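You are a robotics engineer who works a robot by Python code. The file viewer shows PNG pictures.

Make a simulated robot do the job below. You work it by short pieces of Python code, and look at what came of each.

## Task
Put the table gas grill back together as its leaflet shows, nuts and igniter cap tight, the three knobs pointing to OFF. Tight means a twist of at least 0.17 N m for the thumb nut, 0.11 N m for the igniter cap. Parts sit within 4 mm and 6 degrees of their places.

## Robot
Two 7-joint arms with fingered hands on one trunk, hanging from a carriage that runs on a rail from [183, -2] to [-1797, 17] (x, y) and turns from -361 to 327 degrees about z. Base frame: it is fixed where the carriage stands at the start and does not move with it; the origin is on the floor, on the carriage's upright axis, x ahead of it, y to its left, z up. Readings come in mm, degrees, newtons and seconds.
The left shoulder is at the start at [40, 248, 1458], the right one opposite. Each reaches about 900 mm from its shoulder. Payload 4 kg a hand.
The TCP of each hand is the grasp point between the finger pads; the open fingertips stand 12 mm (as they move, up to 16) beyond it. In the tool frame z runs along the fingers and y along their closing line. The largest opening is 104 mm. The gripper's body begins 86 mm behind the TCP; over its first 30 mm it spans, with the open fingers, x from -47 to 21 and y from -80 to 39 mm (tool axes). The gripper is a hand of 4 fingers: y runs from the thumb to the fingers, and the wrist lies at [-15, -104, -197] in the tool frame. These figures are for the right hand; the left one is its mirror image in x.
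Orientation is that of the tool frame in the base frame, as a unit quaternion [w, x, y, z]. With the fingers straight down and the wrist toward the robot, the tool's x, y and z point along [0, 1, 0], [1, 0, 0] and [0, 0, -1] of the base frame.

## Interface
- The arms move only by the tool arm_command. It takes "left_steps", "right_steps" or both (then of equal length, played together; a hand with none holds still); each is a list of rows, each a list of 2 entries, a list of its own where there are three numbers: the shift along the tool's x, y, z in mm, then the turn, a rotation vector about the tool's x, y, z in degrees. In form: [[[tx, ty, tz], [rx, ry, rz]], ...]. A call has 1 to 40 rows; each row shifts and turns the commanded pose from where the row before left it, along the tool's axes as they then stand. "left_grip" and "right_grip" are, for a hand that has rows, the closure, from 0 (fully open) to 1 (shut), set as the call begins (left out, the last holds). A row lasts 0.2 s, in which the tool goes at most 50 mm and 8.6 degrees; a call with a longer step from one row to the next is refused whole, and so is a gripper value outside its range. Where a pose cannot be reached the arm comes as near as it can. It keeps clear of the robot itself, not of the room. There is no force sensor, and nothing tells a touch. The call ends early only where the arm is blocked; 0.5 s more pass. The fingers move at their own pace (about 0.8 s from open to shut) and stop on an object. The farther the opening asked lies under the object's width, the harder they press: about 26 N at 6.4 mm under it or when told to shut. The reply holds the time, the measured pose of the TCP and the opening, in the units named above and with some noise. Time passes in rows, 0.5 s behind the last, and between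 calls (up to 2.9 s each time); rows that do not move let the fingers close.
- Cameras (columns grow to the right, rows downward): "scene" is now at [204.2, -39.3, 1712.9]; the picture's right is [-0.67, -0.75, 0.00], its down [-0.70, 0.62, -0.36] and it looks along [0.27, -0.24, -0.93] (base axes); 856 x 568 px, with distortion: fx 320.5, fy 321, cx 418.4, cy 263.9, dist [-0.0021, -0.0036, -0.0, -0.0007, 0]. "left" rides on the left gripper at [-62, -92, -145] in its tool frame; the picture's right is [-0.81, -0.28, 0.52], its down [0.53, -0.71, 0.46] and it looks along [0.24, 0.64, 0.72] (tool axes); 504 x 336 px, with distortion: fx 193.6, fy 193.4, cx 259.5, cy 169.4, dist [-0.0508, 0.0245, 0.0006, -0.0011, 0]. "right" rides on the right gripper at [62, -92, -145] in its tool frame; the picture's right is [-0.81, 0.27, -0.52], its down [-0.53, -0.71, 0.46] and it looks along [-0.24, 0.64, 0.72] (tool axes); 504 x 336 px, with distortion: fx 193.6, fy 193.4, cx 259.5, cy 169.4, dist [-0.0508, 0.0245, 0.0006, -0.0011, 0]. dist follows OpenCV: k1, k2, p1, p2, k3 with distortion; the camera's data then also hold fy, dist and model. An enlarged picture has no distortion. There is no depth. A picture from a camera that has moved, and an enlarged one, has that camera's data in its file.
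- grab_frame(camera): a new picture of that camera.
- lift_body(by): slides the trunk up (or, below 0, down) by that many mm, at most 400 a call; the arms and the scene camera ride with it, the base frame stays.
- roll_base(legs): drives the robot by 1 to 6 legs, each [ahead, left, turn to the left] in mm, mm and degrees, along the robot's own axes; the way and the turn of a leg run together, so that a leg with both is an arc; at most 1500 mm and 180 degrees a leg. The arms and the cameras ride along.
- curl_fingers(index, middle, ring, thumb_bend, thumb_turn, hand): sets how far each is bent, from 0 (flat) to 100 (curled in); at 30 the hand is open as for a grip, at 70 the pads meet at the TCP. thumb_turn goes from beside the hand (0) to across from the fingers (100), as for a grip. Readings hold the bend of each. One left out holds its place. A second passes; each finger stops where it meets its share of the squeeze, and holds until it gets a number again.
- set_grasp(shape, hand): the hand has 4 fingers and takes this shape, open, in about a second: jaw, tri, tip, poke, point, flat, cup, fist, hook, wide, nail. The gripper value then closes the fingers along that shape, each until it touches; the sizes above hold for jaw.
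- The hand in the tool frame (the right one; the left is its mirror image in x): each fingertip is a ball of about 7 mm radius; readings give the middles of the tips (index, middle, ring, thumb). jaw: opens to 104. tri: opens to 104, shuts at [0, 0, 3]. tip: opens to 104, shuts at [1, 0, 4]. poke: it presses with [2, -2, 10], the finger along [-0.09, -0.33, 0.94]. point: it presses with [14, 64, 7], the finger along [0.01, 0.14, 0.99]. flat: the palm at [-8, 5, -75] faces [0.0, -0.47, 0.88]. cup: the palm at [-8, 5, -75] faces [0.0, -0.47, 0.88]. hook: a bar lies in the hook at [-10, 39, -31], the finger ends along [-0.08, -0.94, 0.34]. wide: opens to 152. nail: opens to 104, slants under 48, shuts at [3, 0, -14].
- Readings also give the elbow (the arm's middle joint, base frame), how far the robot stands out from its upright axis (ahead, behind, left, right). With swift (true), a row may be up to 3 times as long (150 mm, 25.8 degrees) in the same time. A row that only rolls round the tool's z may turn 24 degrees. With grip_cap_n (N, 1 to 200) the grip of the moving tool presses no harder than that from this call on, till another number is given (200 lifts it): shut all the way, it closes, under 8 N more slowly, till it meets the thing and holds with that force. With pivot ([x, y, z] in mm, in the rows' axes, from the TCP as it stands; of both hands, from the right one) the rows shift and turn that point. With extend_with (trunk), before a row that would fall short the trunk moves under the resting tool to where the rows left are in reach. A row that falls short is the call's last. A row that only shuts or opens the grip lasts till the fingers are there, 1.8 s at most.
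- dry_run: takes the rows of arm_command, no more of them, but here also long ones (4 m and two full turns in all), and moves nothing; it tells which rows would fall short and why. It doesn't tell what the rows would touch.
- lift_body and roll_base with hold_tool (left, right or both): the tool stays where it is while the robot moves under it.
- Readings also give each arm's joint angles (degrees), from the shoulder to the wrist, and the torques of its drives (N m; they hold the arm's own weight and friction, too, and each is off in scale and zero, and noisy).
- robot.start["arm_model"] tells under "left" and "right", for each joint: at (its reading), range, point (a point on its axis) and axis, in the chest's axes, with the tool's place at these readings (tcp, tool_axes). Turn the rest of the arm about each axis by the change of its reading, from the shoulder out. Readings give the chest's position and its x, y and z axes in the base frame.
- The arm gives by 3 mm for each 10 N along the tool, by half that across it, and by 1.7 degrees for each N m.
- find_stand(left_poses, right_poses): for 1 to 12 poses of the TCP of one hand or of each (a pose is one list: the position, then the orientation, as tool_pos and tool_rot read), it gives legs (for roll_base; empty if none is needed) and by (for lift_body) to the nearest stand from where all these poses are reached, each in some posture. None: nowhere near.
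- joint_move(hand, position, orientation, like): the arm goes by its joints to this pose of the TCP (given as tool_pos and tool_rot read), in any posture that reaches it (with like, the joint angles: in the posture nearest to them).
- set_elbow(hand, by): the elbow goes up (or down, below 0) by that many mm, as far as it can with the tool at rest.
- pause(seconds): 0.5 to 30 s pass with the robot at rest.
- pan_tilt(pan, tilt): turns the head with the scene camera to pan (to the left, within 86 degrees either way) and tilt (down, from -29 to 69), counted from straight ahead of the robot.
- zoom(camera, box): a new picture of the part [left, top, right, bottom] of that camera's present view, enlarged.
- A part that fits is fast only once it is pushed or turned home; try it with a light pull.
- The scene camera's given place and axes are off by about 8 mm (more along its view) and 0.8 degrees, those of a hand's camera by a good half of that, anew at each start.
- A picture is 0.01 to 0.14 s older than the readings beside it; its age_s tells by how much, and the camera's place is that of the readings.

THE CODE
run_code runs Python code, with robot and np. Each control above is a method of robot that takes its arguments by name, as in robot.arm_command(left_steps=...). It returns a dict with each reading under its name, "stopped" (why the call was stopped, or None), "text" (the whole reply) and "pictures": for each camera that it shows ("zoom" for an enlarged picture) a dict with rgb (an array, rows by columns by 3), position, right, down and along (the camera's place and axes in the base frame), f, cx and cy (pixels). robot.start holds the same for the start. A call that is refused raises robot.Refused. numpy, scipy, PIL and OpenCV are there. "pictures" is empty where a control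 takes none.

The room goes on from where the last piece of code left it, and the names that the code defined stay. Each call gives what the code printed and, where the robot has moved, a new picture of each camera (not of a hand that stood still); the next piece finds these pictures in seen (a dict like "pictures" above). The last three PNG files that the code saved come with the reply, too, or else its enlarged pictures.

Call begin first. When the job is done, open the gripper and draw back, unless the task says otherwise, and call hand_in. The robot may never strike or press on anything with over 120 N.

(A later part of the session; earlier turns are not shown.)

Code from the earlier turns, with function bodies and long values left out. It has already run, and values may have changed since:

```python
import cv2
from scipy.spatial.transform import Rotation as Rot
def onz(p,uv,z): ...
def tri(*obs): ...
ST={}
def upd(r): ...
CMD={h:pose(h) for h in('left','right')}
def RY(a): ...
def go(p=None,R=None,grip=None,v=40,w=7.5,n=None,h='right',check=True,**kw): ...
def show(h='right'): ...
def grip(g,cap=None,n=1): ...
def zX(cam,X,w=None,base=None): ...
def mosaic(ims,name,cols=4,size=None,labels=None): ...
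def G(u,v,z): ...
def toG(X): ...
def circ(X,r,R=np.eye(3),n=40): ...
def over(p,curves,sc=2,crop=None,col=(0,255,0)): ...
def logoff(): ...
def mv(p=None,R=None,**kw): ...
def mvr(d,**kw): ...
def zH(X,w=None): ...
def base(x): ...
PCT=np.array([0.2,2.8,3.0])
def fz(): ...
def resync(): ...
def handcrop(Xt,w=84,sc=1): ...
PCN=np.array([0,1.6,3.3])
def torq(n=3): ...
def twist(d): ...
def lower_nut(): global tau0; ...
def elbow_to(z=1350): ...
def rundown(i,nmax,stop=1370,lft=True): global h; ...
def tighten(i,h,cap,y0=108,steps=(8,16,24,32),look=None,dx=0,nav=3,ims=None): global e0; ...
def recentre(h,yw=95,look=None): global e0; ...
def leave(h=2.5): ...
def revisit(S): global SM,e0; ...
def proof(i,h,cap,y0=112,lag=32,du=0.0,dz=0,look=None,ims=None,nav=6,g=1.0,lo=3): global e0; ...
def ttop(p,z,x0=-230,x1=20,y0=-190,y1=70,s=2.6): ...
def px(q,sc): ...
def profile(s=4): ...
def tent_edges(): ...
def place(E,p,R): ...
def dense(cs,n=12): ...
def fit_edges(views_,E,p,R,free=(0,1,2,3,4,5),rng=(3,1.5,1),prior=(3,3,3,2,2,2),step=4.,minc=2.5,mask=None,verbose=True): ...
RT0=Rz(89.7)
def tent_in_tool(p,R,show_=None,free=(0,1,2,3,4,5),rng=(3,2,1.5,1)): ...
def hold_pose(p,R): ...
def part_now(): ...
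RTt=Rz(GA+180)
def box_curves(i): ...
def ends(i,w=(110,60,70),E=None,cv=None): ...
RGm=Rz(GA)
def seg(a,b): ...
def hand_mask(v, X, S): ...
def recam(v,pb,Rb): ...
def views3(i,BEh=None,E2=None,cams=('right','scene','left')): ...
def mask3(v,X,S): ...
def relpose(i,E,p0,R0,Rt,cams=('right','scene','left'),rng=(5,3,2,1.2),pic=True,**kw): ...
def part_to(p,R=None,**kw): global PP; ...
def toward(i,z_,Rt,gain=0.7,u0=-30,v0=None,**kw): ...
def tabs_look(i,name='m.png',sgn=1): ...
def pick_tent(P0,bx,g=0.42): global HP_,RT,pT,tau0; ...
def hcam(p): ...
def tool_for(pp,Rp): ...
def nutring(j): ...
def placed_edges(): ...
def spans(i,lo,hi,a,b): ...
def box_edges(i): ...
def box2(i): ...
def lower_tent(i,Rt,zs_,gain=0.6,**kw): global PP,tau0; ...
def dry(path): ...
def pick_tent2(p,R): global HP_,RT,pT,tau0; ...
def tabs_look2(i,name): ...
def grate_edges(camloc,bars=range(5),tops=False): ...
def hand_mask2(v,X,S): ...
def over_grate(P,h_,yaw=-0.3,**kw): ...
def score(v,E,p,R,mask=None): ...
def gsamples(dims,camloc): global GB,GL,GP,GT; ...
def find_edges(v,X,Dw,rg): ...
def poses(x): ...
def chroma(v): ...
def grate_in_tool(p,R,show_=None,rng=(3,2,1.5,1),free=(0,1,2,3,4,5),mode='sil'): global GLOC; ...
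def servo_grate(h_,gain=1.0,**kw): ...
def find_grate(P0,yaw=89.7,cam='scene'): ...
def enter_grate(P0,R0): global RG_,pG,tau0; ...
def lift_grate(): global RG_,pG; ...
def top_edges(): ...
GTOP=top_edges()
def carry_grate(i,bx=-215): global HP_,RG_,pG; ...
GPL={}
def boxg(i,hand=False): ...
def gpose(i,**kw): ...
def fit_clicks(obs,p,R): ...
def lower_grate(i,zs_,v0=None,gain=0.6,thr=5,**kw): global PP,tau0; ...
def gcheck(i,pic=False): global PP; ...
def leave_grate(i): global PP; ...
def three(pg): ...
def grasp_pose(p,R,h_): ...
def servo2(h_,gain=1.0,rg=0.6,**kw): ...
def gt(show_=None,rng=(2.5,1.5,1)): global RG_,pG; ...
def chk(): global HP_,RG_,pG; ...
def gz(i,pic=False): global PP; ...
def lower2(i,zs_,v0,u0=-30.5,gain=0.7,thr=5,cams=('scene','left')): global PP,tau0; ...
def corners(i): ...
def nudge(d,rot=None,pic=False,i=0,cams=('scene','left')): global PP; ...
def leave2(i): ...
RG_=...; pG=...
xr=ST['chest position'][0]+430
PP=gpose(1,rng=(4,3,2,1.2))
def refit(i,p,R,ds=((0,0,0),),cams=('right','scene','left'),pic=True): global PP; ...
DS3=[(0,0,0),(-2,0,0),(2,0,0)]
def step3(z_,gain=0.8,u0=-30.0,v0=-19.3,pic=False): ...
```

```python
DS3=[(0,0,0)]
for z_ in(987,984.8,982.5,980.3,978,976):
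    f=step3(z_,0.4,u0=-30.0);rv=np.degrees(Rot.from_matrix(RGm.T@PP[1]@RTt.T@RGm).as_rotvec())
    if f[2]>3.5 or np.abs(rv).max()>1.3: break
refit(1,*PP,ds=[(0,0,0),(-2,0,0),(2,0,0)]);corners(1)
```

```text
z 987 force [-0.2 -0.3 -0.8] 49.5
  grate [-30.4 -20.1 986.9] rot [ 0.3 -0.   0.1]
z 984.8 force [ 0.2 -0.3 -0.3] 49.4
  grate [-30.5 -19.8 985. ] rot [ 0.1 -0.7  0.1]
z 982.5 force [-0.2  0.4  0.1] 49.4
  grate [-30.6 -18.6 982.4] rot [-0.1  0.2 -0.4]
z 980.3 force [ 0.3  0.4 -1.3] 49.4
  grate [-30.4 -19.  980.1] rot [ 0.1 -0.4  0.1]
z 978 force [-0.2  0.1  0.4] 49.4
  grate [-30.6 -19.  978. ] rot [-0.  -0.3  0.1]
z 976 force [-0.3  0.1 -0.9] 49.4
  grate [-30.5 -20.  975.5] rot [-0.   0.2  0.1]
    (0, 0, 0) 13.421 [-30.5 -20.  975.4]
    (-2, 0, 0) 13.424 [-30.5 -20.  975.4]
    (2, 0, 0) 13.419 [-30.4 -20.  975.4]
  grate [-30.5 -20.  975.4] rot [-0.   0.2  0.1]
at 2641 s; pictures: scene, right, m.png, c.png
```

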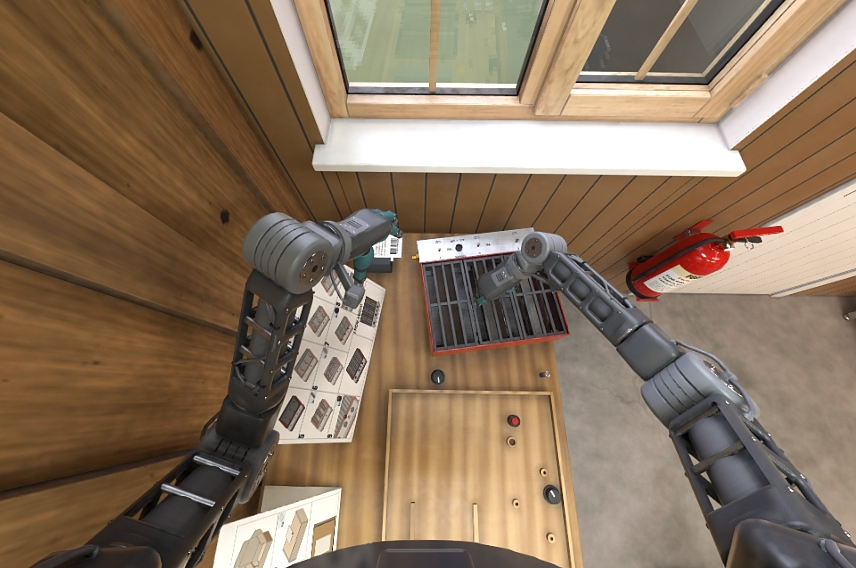

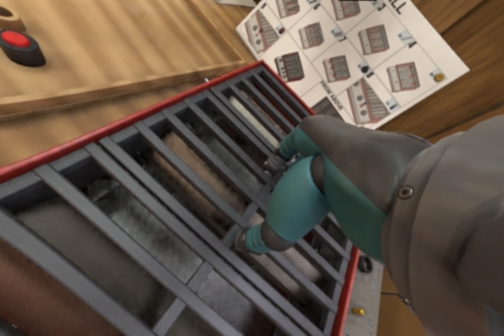

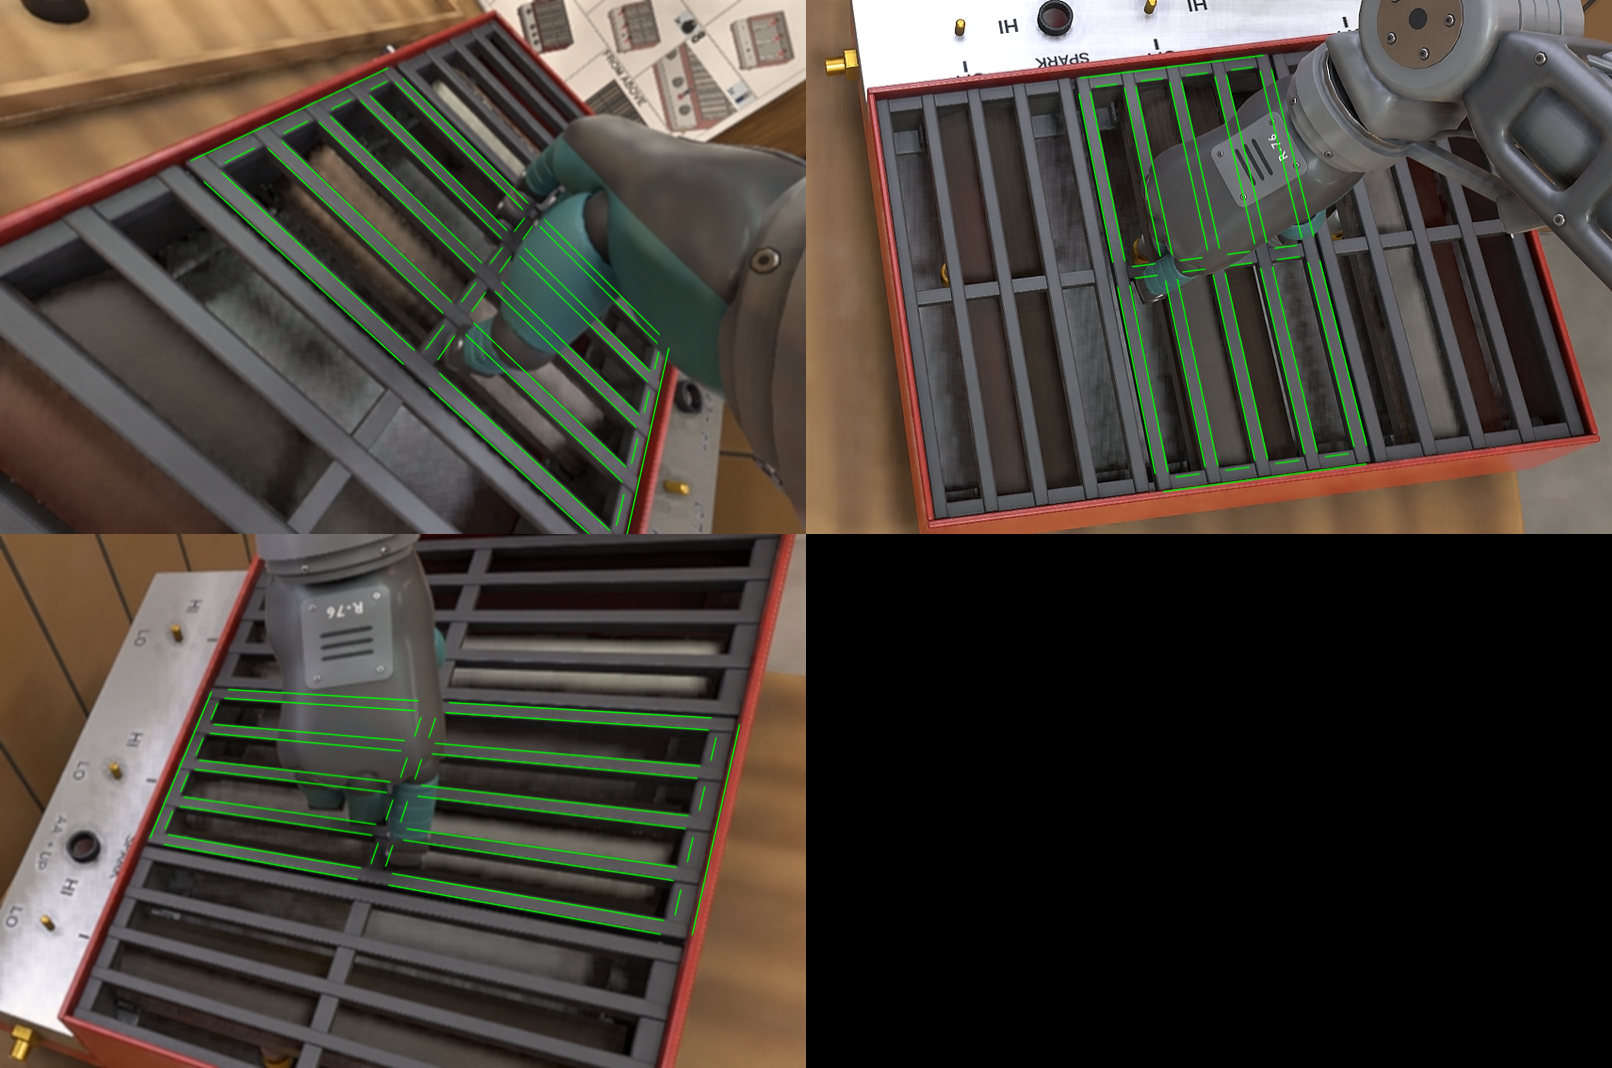

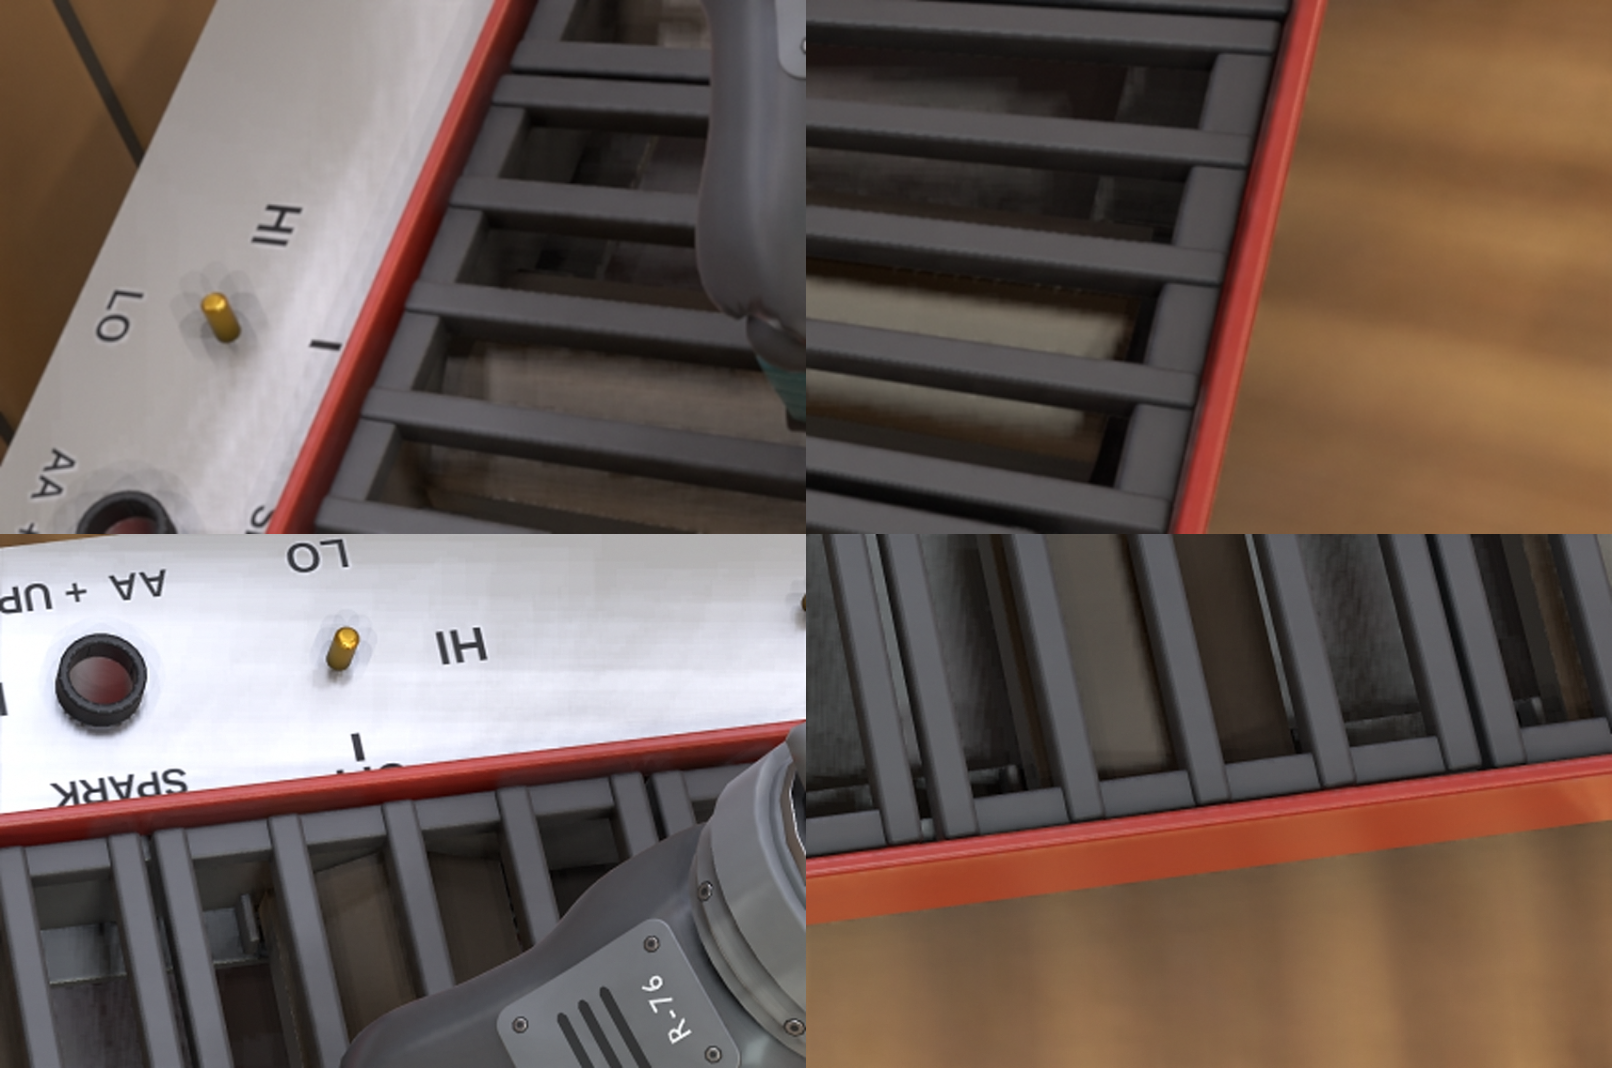

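```python
for k in range(3):
    go(CMD['right'][0]+[0,0,-1.0],v=2);logoff();print(fz())
    if fz()[2]>3: break
grip(0.41,n=3);print(ST['right_opening'],ST['right_fingertips'],RGm.T@fz())
go(CMD['right'][0]+RGm@[0,-0.8,0],v=2);logoff();print(ST['right_opening'],ST['right_fingertips'],RGm.T@fz())
z0,_=gz(1)
for d in(2,2,2):
    go(CMD['right'][0]+[0,0,d],v=2.5);logoff();print(RGm.T@fz(),ST['right_opening'],end='');z1,rv=gz(1)
    if z1>z0+1.5 or fz()[2]<1.5: print('follows');break
print(ST['right_fingertips'])
mosaic([handcrop([0,0,3],150,1.6),cv2.resize(zX('left',PP[0],70)['rgb'],(806,534))],'m.png',2)
```

```text
[-0.5  0.1  1. ]
[-1.4  0.   3.2]
59.2 [[2.1, 34.8, 4.1], [-9.3, -3.8, -52.5], [-24.8, -6.0, -61.4], [0.1, -38.0, 3.8]] [-0.2 -0.5  5.7]
60.4 [[0.3, 36.2, 4.8], [-9.5, -4.3, -48.7], [-25.5, -7.3, -57.0], [-1.6, -37.5, 2.9]] [-1.1 -0.7  6.6]
  grate [-30.4 -18.4 976.2] rot [ 0.5 -0.1 -0. ]
[-1.2  0.8  4.3] 61.3  grate [-30.4 -18.5 976.2] rot [ 0.4 -0.1 -0. ]
[-0.4  0.6  3.2] 62.2  grate [-30.4 -18.9 976.2] rot [ 0.4 -0.3 -0.3]
[-0.2  0.5 -0.8] 62.2  grate [-30.4 -19.3 976.4] rot [ 0.6 -0.3 -0.6]
follows
[[0.3, 37.1, 3.5], [-8.4, -4.8, -52.5], [-24.9, -5.7, -59.6], [0.6, -37.8, 3.5]]
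at 2646 s; pictures: scene, right, m.png
```

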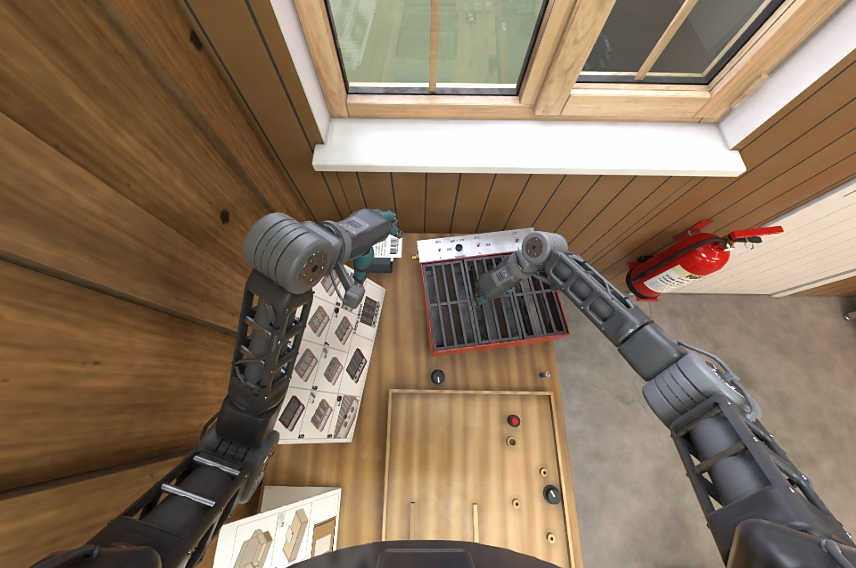

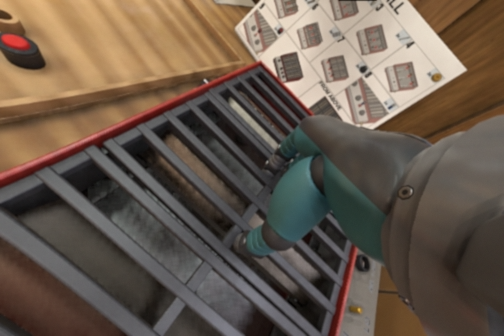

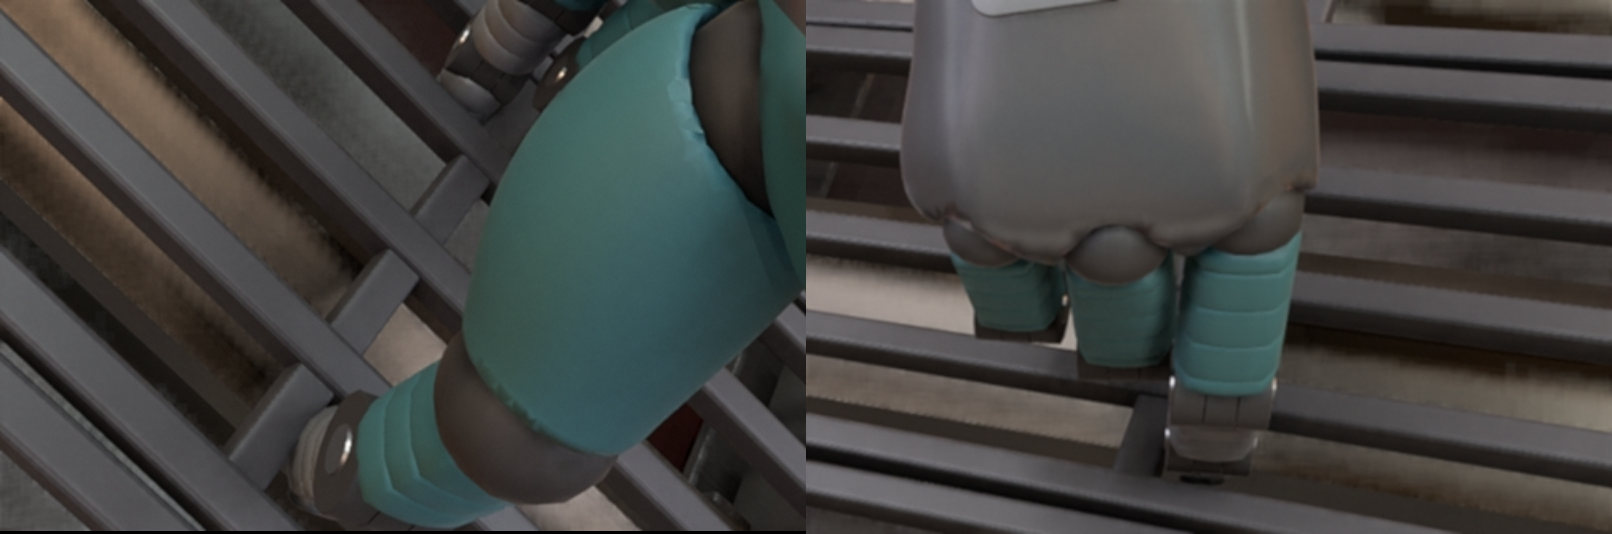

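```python
grip(0.365,n=3);print(ST['right_opening'],ST['right_fingertips'],RGm.T@fz());gz(1)
for d in(1.5,1.5,1.5):
    go(CMD['right'][0]+[0,0,d],v=2.5);logoff();print(RGm.T@fz(),ST['right_opening'],end='');z1,rv=gz(1)
    if z1>z0+1.2 or fz()[2]<1.5: print('follows');break
print(ST['right_fingertips'])
mosaic([handcrop([0,0,3],150,1.6),cv2.resize(zX('left',PP[0],70)['rgb'],(806,534))],'m.png',2)
```

```text
67.5 [[1.2, 39.1, 4.5], [-8.4, -4.8, -52.5], [-24.9, -5.7, -59.6], [-0.2, -40.3, 3.2]] [-1.9  0.3  5.8]
  grate [-30.3 -19.2 976. ] rot [ 0.5 -0.3 -0.5]
[-1.4  0.2  7.4] 68.1  grate [-30.3 -19.2 976.1] rot [ 0.4 -0.3 -0.5]
[-0.8  0.1  5.4] 64.2  grate [-30.1 -19.3 975.9] rot [ 0.4 -0.1 -0.7]
[-2.4 -1.2  6.2] 66.8  grate [-30.1 -19.2 975.9] rot [ 0.4 -0.1 -0.7]
[[0.1, 39.2, 5.9], [-9.0, -3.5, -51.3], [-24.9, -5.6, -59.2], [-0.3, -39.0, 2.5]]
at 2649 s; pictures: scene, right, m.png
```

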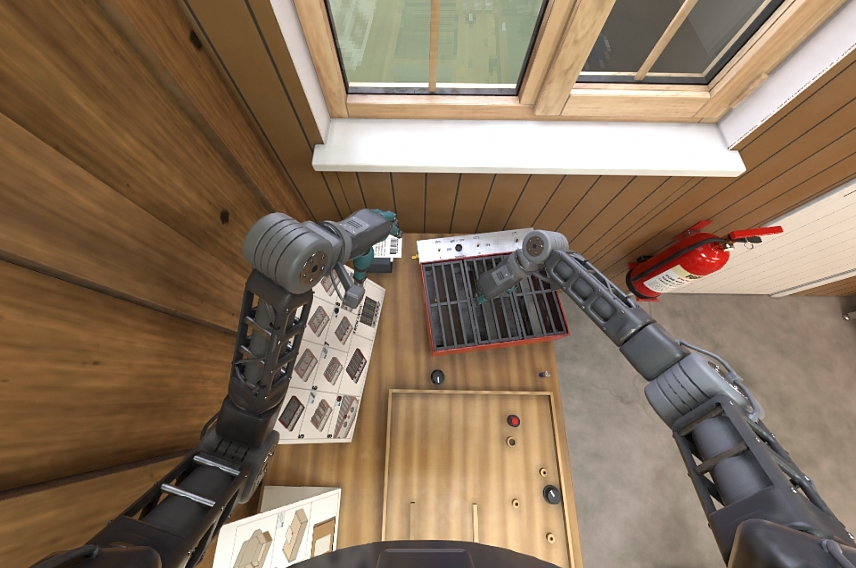

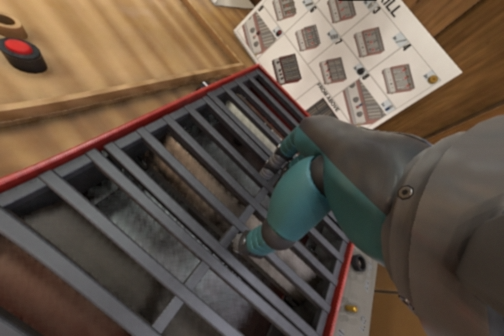

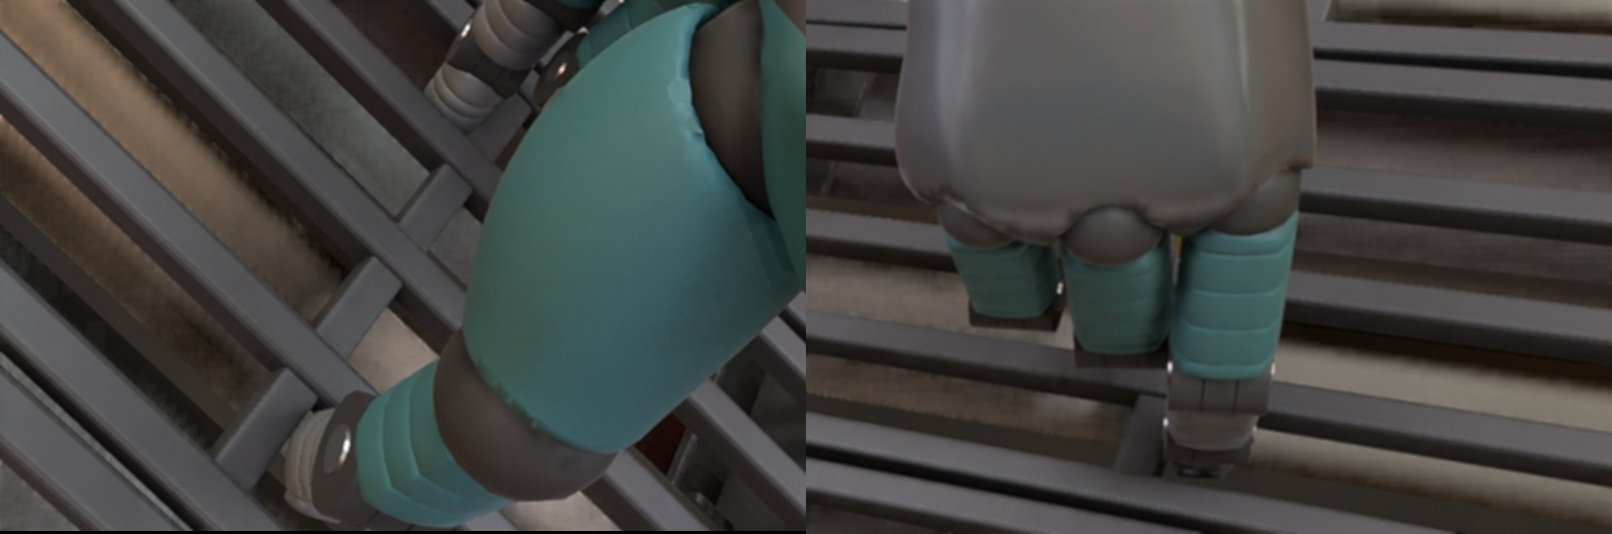

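```python
leave2(1)
mv([170,-300,1080],RY(60),w=5);mv([120,-330,1080],RY(10),w=5);gz(1);GPL[1]=PP[0].copy()
for j in(0,2): PP=(GPL[j],RTt);gz(j)
a=zX('scene',G(0,-20,960),180);b=zX('left',G(0,0,960),200)
mosaic([cv2.resize(a['rgb'],(806,534)),cv2.resize(b['rgb'],(806,534))],'m.png',2)
```

```text
grate [-30.1 -19.2 976. ] rot [ 0.4 -0.1 -0.6]
[-2.3  0.1  5.1] 65.9  grate [-30.1 -19.3 975.9] rot [ 0.4 -0.1 -0.6]
[-2.5  0.3  6.8] 62.8  grate [-30.2 -19.2 976.1] rot [ 0.4 -0.2 -0.6]
[-1.1  0.3  8.3] 67.6  grate [-30.3 -19.2 976.1] rot [ 0.4 -0.2 -0.6]
[-0.6  0.5  7.2] 67.4  grate [-30.2 -19.2 976. ] rot [ 0.4 -0.2 -0.6]
[-0.3  1.1  6.1] 65.0  grate [-30.2 -19.2 976.1] rot [ 0.4 -0.2 -0.6]
[0.  0.7 6.3] 65.0  grate [-30.1 -19.2 976. ] rot [ 0.4 -0.1 -0.6]
[-0.4  0.8  6. ] 65.0  grate [-30.3 -19.2 976.2] rot [ 0.4 -0.4 -0.5]
  grate [-29.7 -19.3 975.8] rot [ 0.6  0.  -0.7]
  grate [-32.1  96.7 975.5] rot [ 0.9 -0.   0.4]
  grate [ -31.2 -134.8  976.6] rot [0.2 0.2 0.6]
at 2661 s; pictures: scene, right, m.png
```

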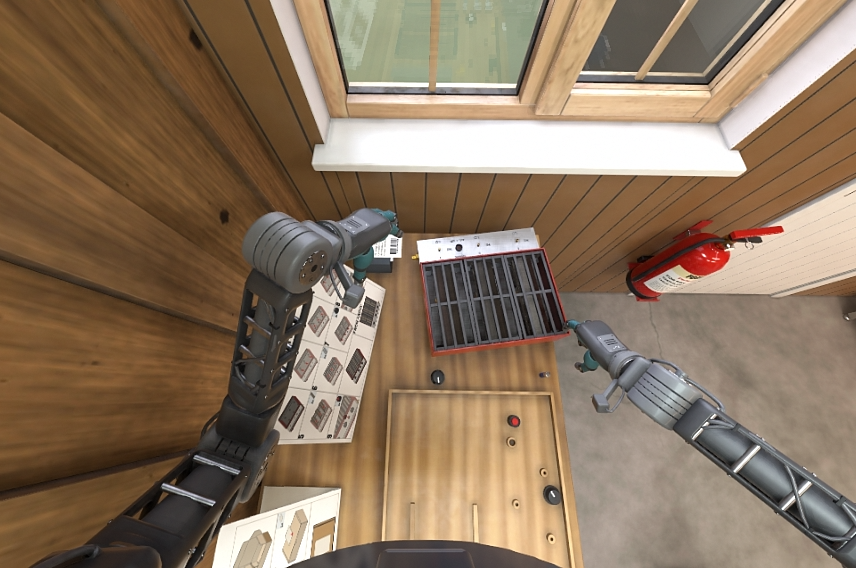

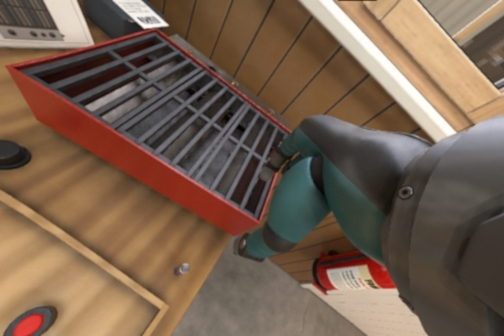

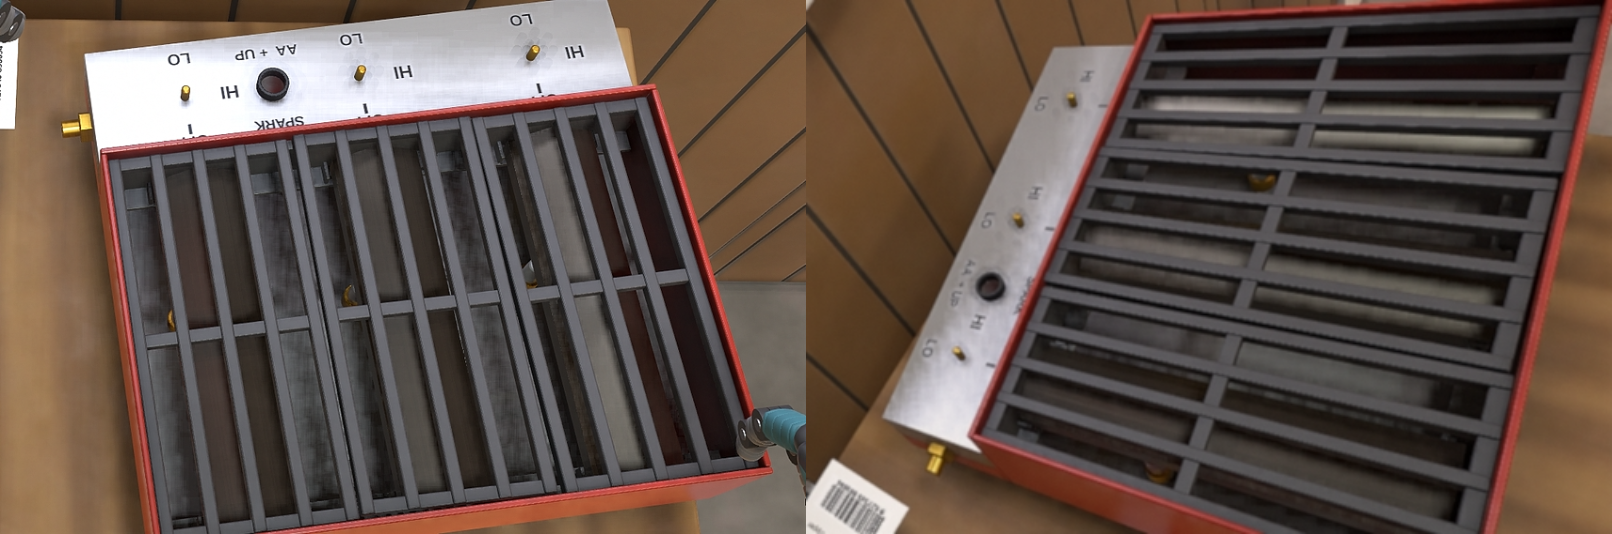

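```python
ims=[]
for box in([296,335,366,381],[280,385,360,438],[330,290,400,336]):
    ims.append(cv2.resize(robot.zoom(camera='scene',box=box)['pictures']['zoom']['rgb'],(806,534)))
ims.append(cv2.resize(zX('scene',[60,-45,875],50)['rgb'],(806,534)))
mosaic(ims,'m.png',2)
pa=[zX('scene',G(140,vv,940),75) for vv in(65,-80)];pb=[zX('left',G(140,vv,940),70) for vv in(65,-80)]
mosaic([cv2.resize(x['rgb'],(856,568)) for x in pa+pb],'p.png',2)
```

```text
at 2661 s; pictures: m.png, p.png
```

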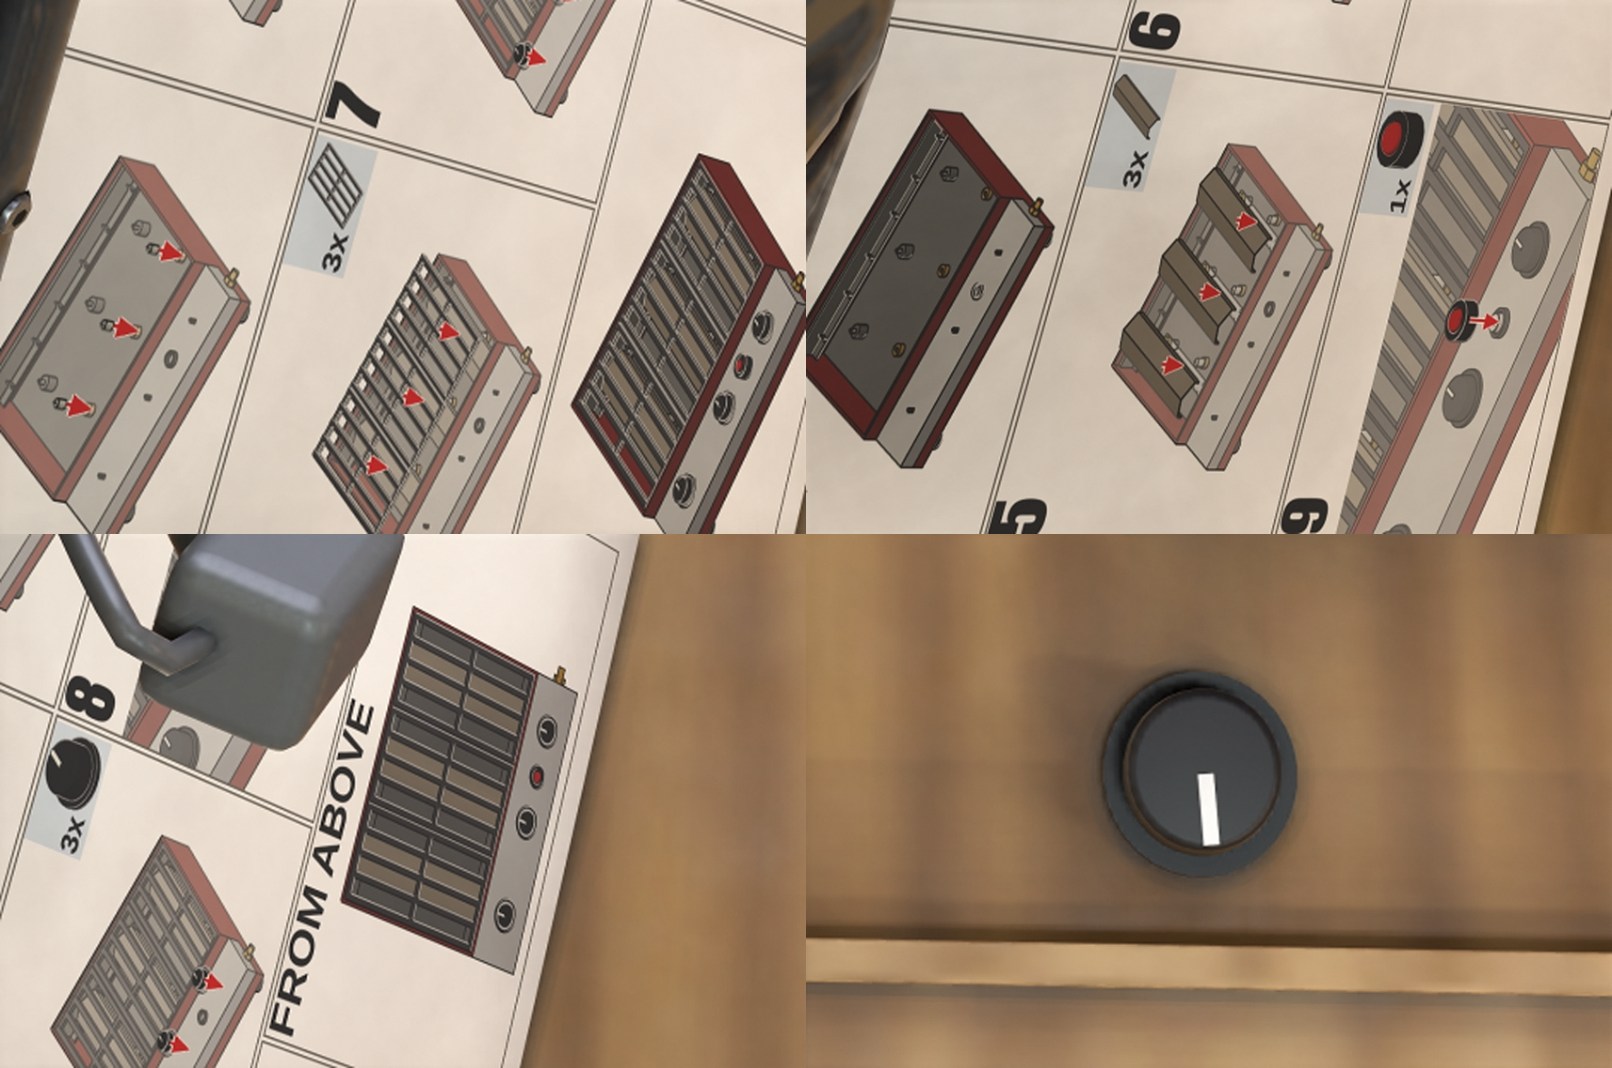

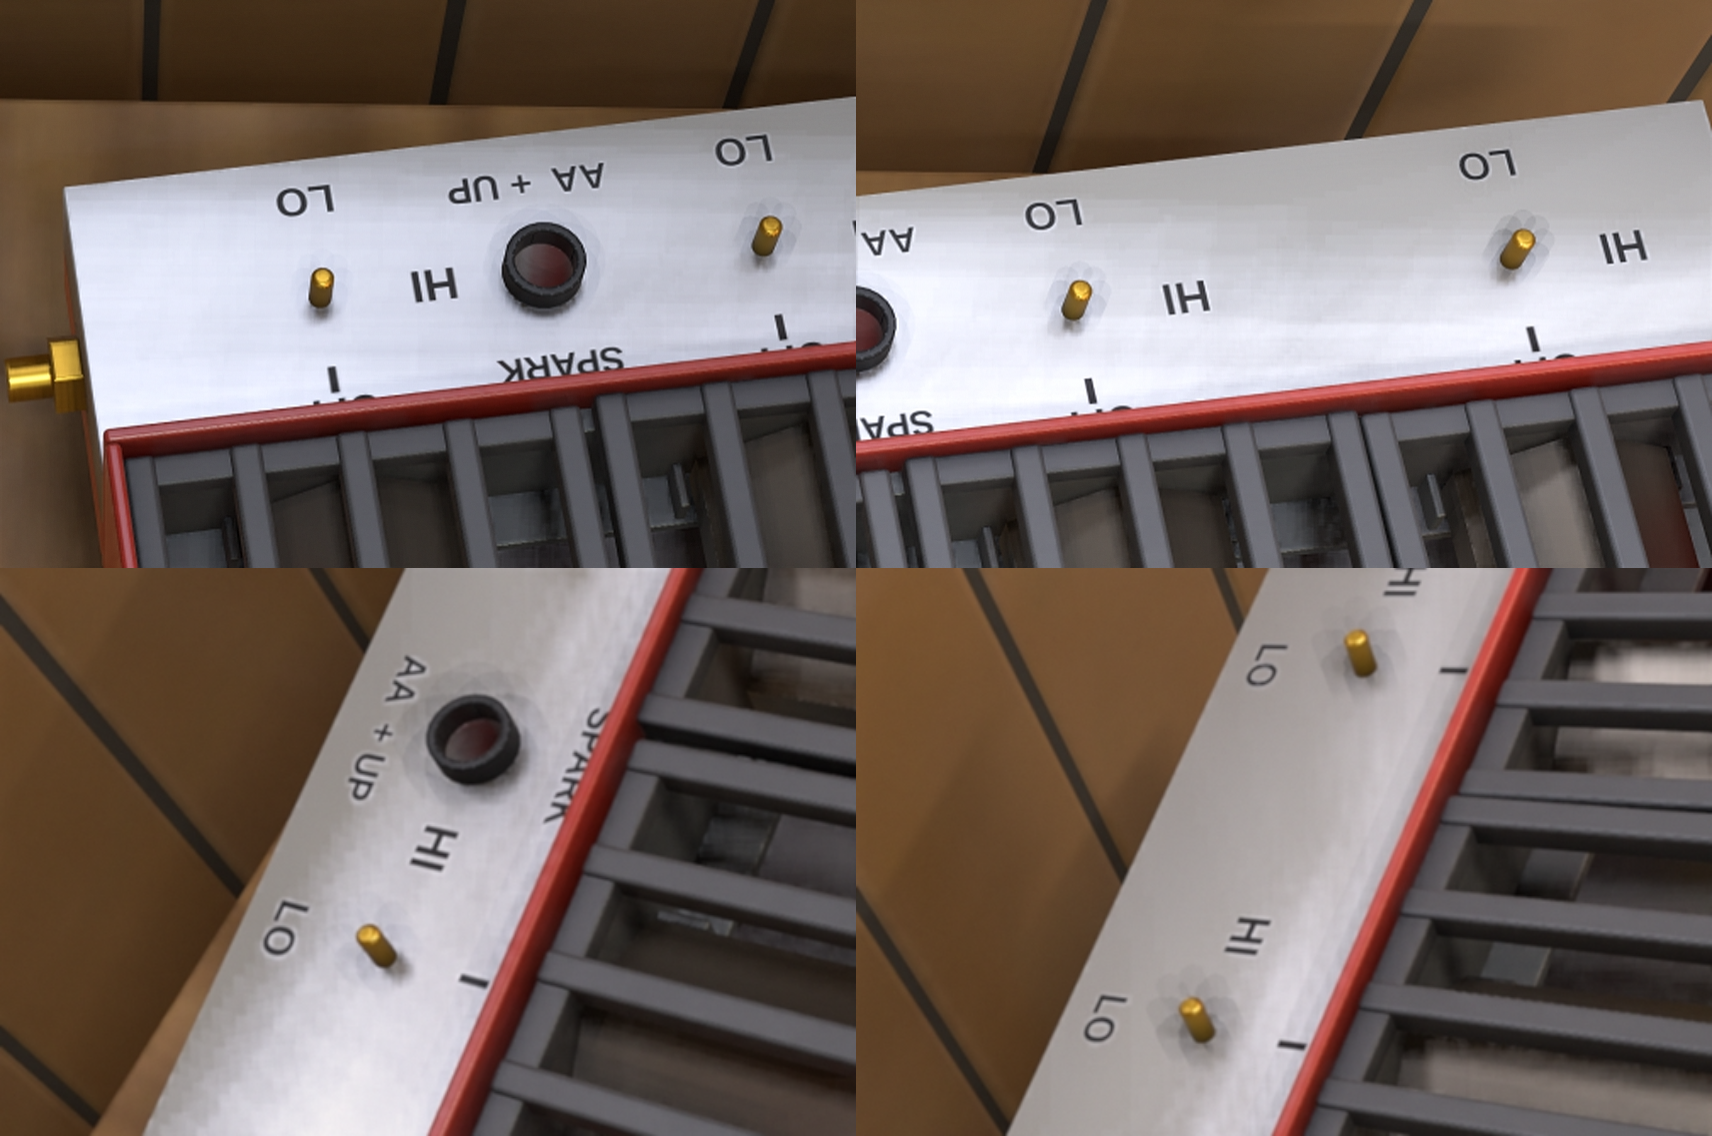

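```python
s_=856/504
def T2(a,qa,b,qb):
    X,r=tri((a,qa),(b,px(qb,s_)));print(toG(X),r);return X
print(pa[0]['rgb'].shape,pb[0]['rgb'].shape)
STt=[T2(pa[0],(322,277),pb[0],(368,367)),T2(pa[1],(224,289),pb[1],(336,439)),T2(pa[1],(668,238),pb[1],(500,71))]
STb=[T2(pa[0],(320,298),pb[0],(385,389)),T2(pa[1],(217,310),pb[1],(346,464)),T2(pa[1],(656,259),pb[1],(508,99))]
CO=T2(pa[0],(545,260),pb[0],(472,165))
print(STt,CO)
ka=zX('scene',[60,-45,875],45);kb=zX('left',[60,-45,875],60);kc=zH([60,-45,875],70)
mosaic([cv2.resize(x['rgb'],(856,568)) for x in (ka,kb,kc)],'m.png',2)
```

```text
(569, 856, 3) (332, 504, 3)
[142.1  92.5 946. ] [0.8 0.8]
[140.4 -24.3 949.4] [0.8 0.8]
[ 138.7 -140.1  953.3] [0.3 0.3]
[141.9  92.4 933.6] [0.6 0.6]
[140.3 -24.2 938. ] [0.3 0.3]
[ 138.4 -139.8  942.5] [0.1 0.1]
[139.4  34.6 945.7] [0.9 0.9]
[array([418.7, -48.8, 946. ]), array([ 433.1, -164.8,  949.4]), array([ 447.4, -279.6,  953.3])] [ 424.  -106.6  945.7]
at 2661 s; pictures: m.png
```

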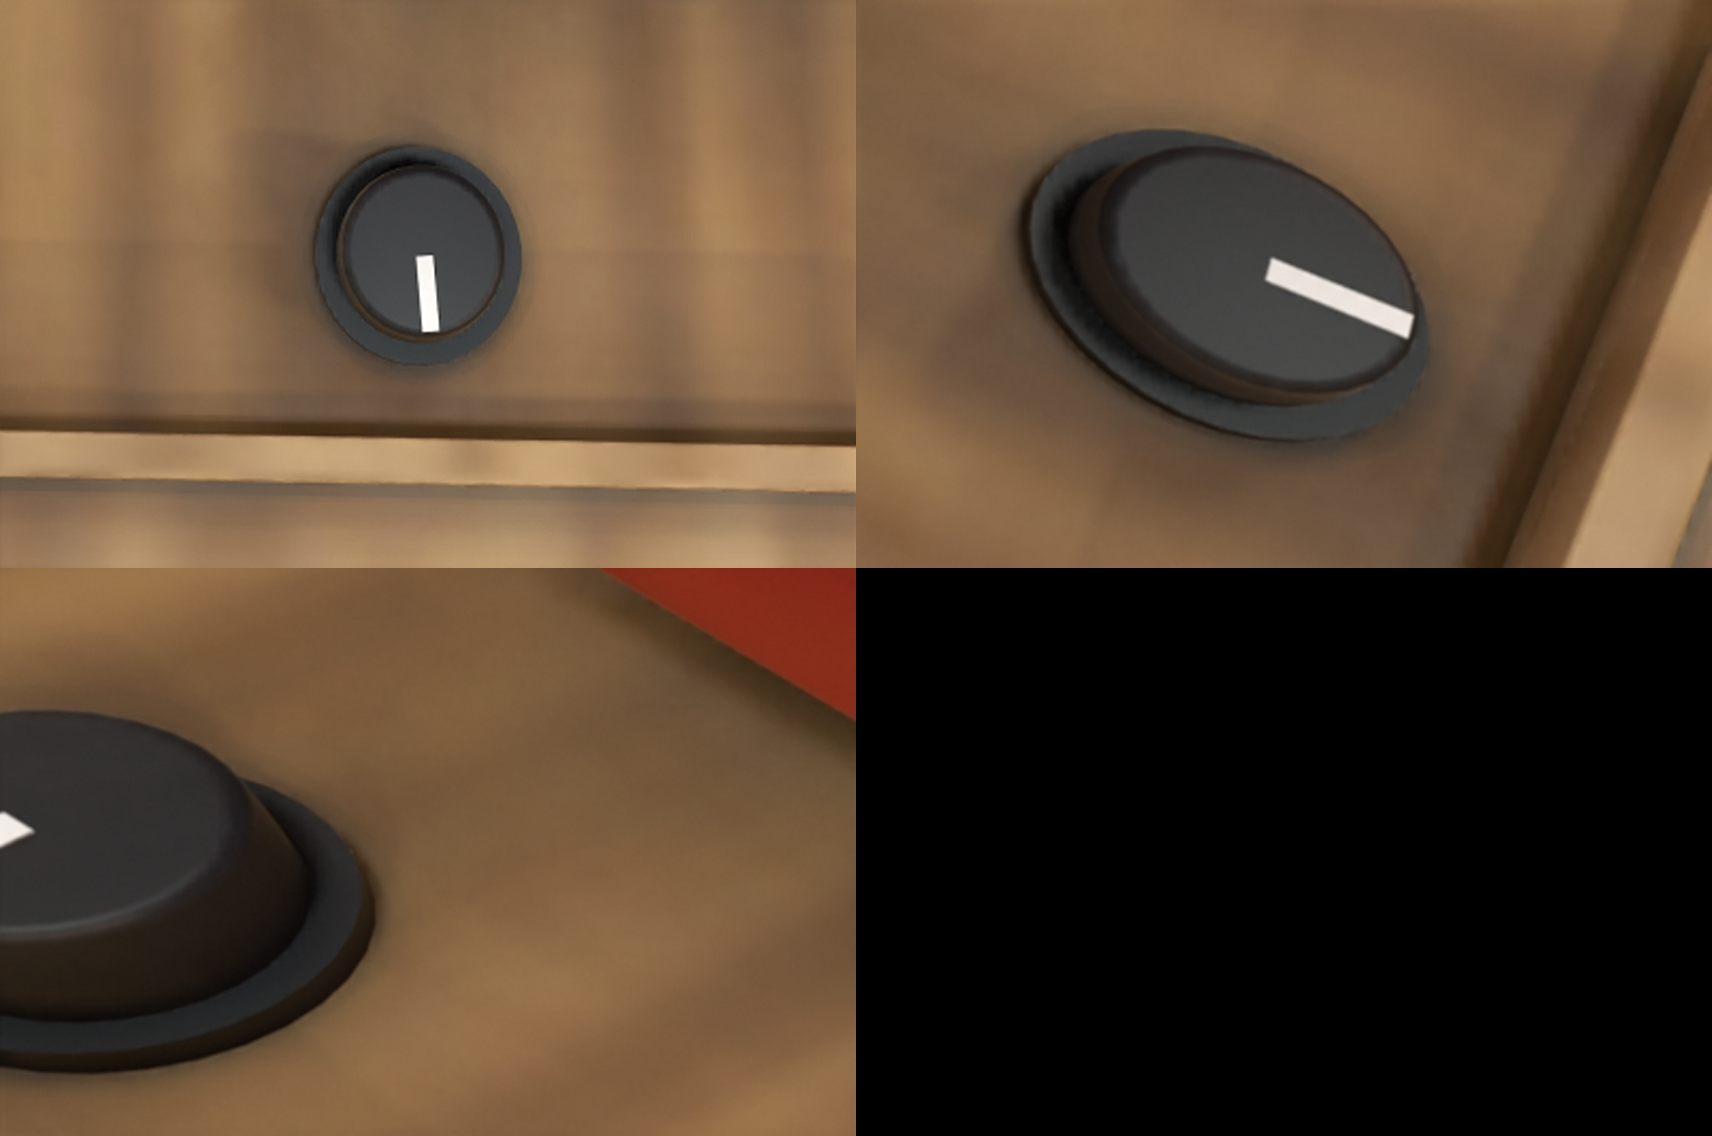

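```python
print(ka['rgb'].shape,kb['rgb'].shape,kc['rgb'].shape)
def pxs(q,p,W=856,H=568): h,w=p['rgb'].shape[:2];return (np.array(q,float)+.5)/[W/w,H/h]-.5
X1,r=tri((ka,pxs((424,256),ka)),(kb,pxs((1269-856,268),kb)),(kc,pxs((18,822-568),kc)));print(X1,r)
X1,r=tri((ka,pxs((424,256),ka)),(kc,pxs((18,822-568),kc)));print(X1,r)
X2,r=tri((ka,pxs((430,331),ka)),(kb,pxs((1411-856,327),kb)));print(X2,r)
zt=X1[2]
print([onz(ka,pxs(q,ka),zt) for q in((424,256),(430,331),(343,251),(505,251),(424,166))],[onz(ka,pxs(q,ka),860) for q in((314,256),(522,256),(418,145),(418,366))])
for a,qa,b,qb in((pa[0],(322,277),pb[0],(368,367)),(pa[1],(224,289),pb[1],(336,439)),(pa[1],(668,238),pb[1],(500,71)),(pa[0],(320,298),pb[0],(385,389)),(pa[1],(217,310),pb[1],(346,464)),(pa[1],(656,259),pb[1],(508,99)),(pa[0],(545,260),pb[0],(472,165))):
    X,r=tri((a,pxs(qa,a)),(b,pxs(qb,b)));print(toG(X),r)
print(PCT,PCN)
```

```text
(569, 856, 3) (332, 504, 3) (332, 504, 3)
[ 65.3 -45.5 875.9] [1.3 2.7 3.2]
[ 66.9 -44.7 872.9] [1.8 1.8]
[ 51.  -44.4 886.7] [0.4 0.4]
[array([ 65.1, -44.4, 872.9]), array([ 51.6, -45.4, 872.9]), array([ 65.8, -28.9, 872.9]), array([ 66.2, -60. , 872.9]), array([ 81.5, -44.6, 872.9])] [array([ 65.4, -23.7, 860. ]), array([ 65.9, -64.2, 860. ]), array([ 86.2, -44.2, 860. ]), array([ 45.6, -43.7, 860. ])]
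[140.6  92.9 949.1] [0.7 0.7]
[139.1 -23.5 952.2] [0.7 0.7]
[ 138.5 -139.9  953.7] [0.3 0.3]
[140.3  92.9 937.1] [0.5 0.5]
[138.9 -23.4 941.1] [0.1 0.1]
[ 138.1 -139.5  943.1] [0.2 0.2]
[138.8  34.8 947. ] [0.9 0.9]
[0.2 2.8 3. ] [0.  1.6 3.3]
at 2661 s; pictures: none, as the robot has not moved
```

```python
upd(robot.set_grasp(shape='tri',hand='right'));grip(0.55,cap=200,n=2);print(ST['right_opening'],ST['right_fingertips'])
SP=[G(140,93,951),G(139,-23,952),G(138.5,-139.5,953)];CO=G(139,35,947)
resync();mv([250,-200,1070],RY(50));HV=[]
for P,yw in((G(135,40,1030),85),(G(135,30,1030),10),(G(125,-110,1030),60)):
    mv(P,RY(yw),v=25,w=6);logoff();logoff();show()
    HV.append([zH(X,60) for X in SP+[CO]])
mosaic([over(z,[circ(X,3)],1) for hv in HV for z,X in zip(hv,SP+[CO])],'m.png',4)
```

```text
46.6 [[9.6, 29.7, 4.6], [-9.4, 31.3, 4.1], [-24.6, -7.3, -56.5], [-0.2, -30.7, 2.7]]
t 2667.7 pos [ 418.6 -100.1 1030.3] yaw 85.1 err [-0.3  1.7  0.3] [0.24, 0.33, 0.07] open 46.6 q [51.4, 8.2, -50.6, 27.5, 84.9, -62.5, -87.5] elb [112.8, -268.2, 1370.9]
t 2670.7 pos [ 420.8 -111.  1029.7] yaw 10.1 err [ 0.5  0.7 -0.3] [-0.03, 0.32, 0.07] open 46.6 q [32.2, 18.6, -49.3, 69.3, 16.4, -49.1, 33.6] elb [28.3, -325.4, 1304.1]
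t 2673.0 pos [ 429.7 -250.6 1028.4] yaw 59.9 err [ 0.   1.1 -1.6] [0.19, -0.17, -0.13] open 46.6 q [42.9, 27.5, -47.7, 44.3, 87.3, -52.4, -69.7] elb [62.4, -373.0, 1356.6]
at 2673 s; pictures: scene, right
```

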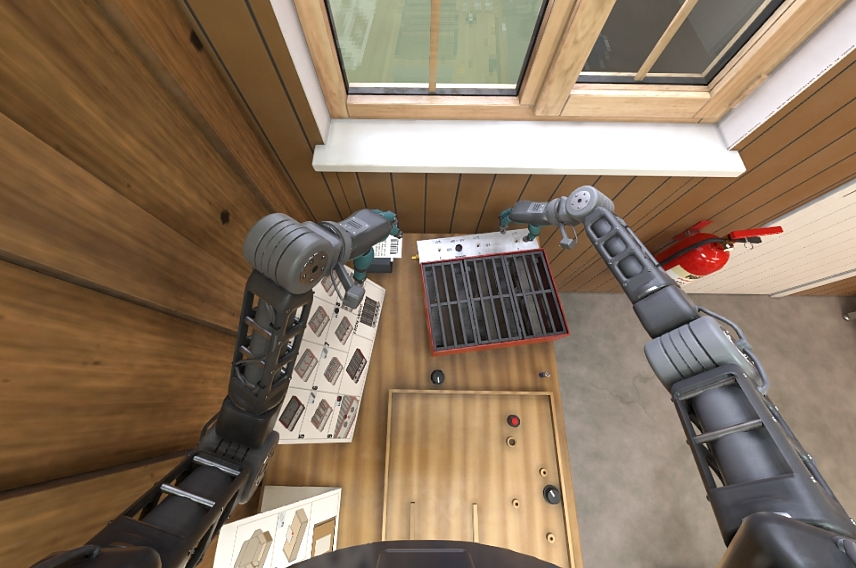

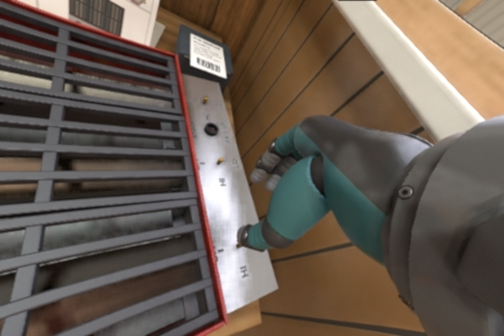

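View m.png

```text
The path m.png is not an absolute path, it should start with `/`. Maybe you meant /m.png?
```

```python
mosaic([over(z,[circ(X,3)],1) for hv in HV for z,X in zip(hv,SP+[CO])],'s.png',4);print(HV[0][0]['rgb'].shape)
```

```text
(332, 504, 3)
at 2673 s; pictures: none, as the robot has not moved
```

```python
mosaic([over(z,[circ(X,3)],1.5,(X,200)) for hv in HV for z,X in zip(hv,SP+[CO])],'s.png',4)
```

```text
at 2673 s; pictures: s.png
```

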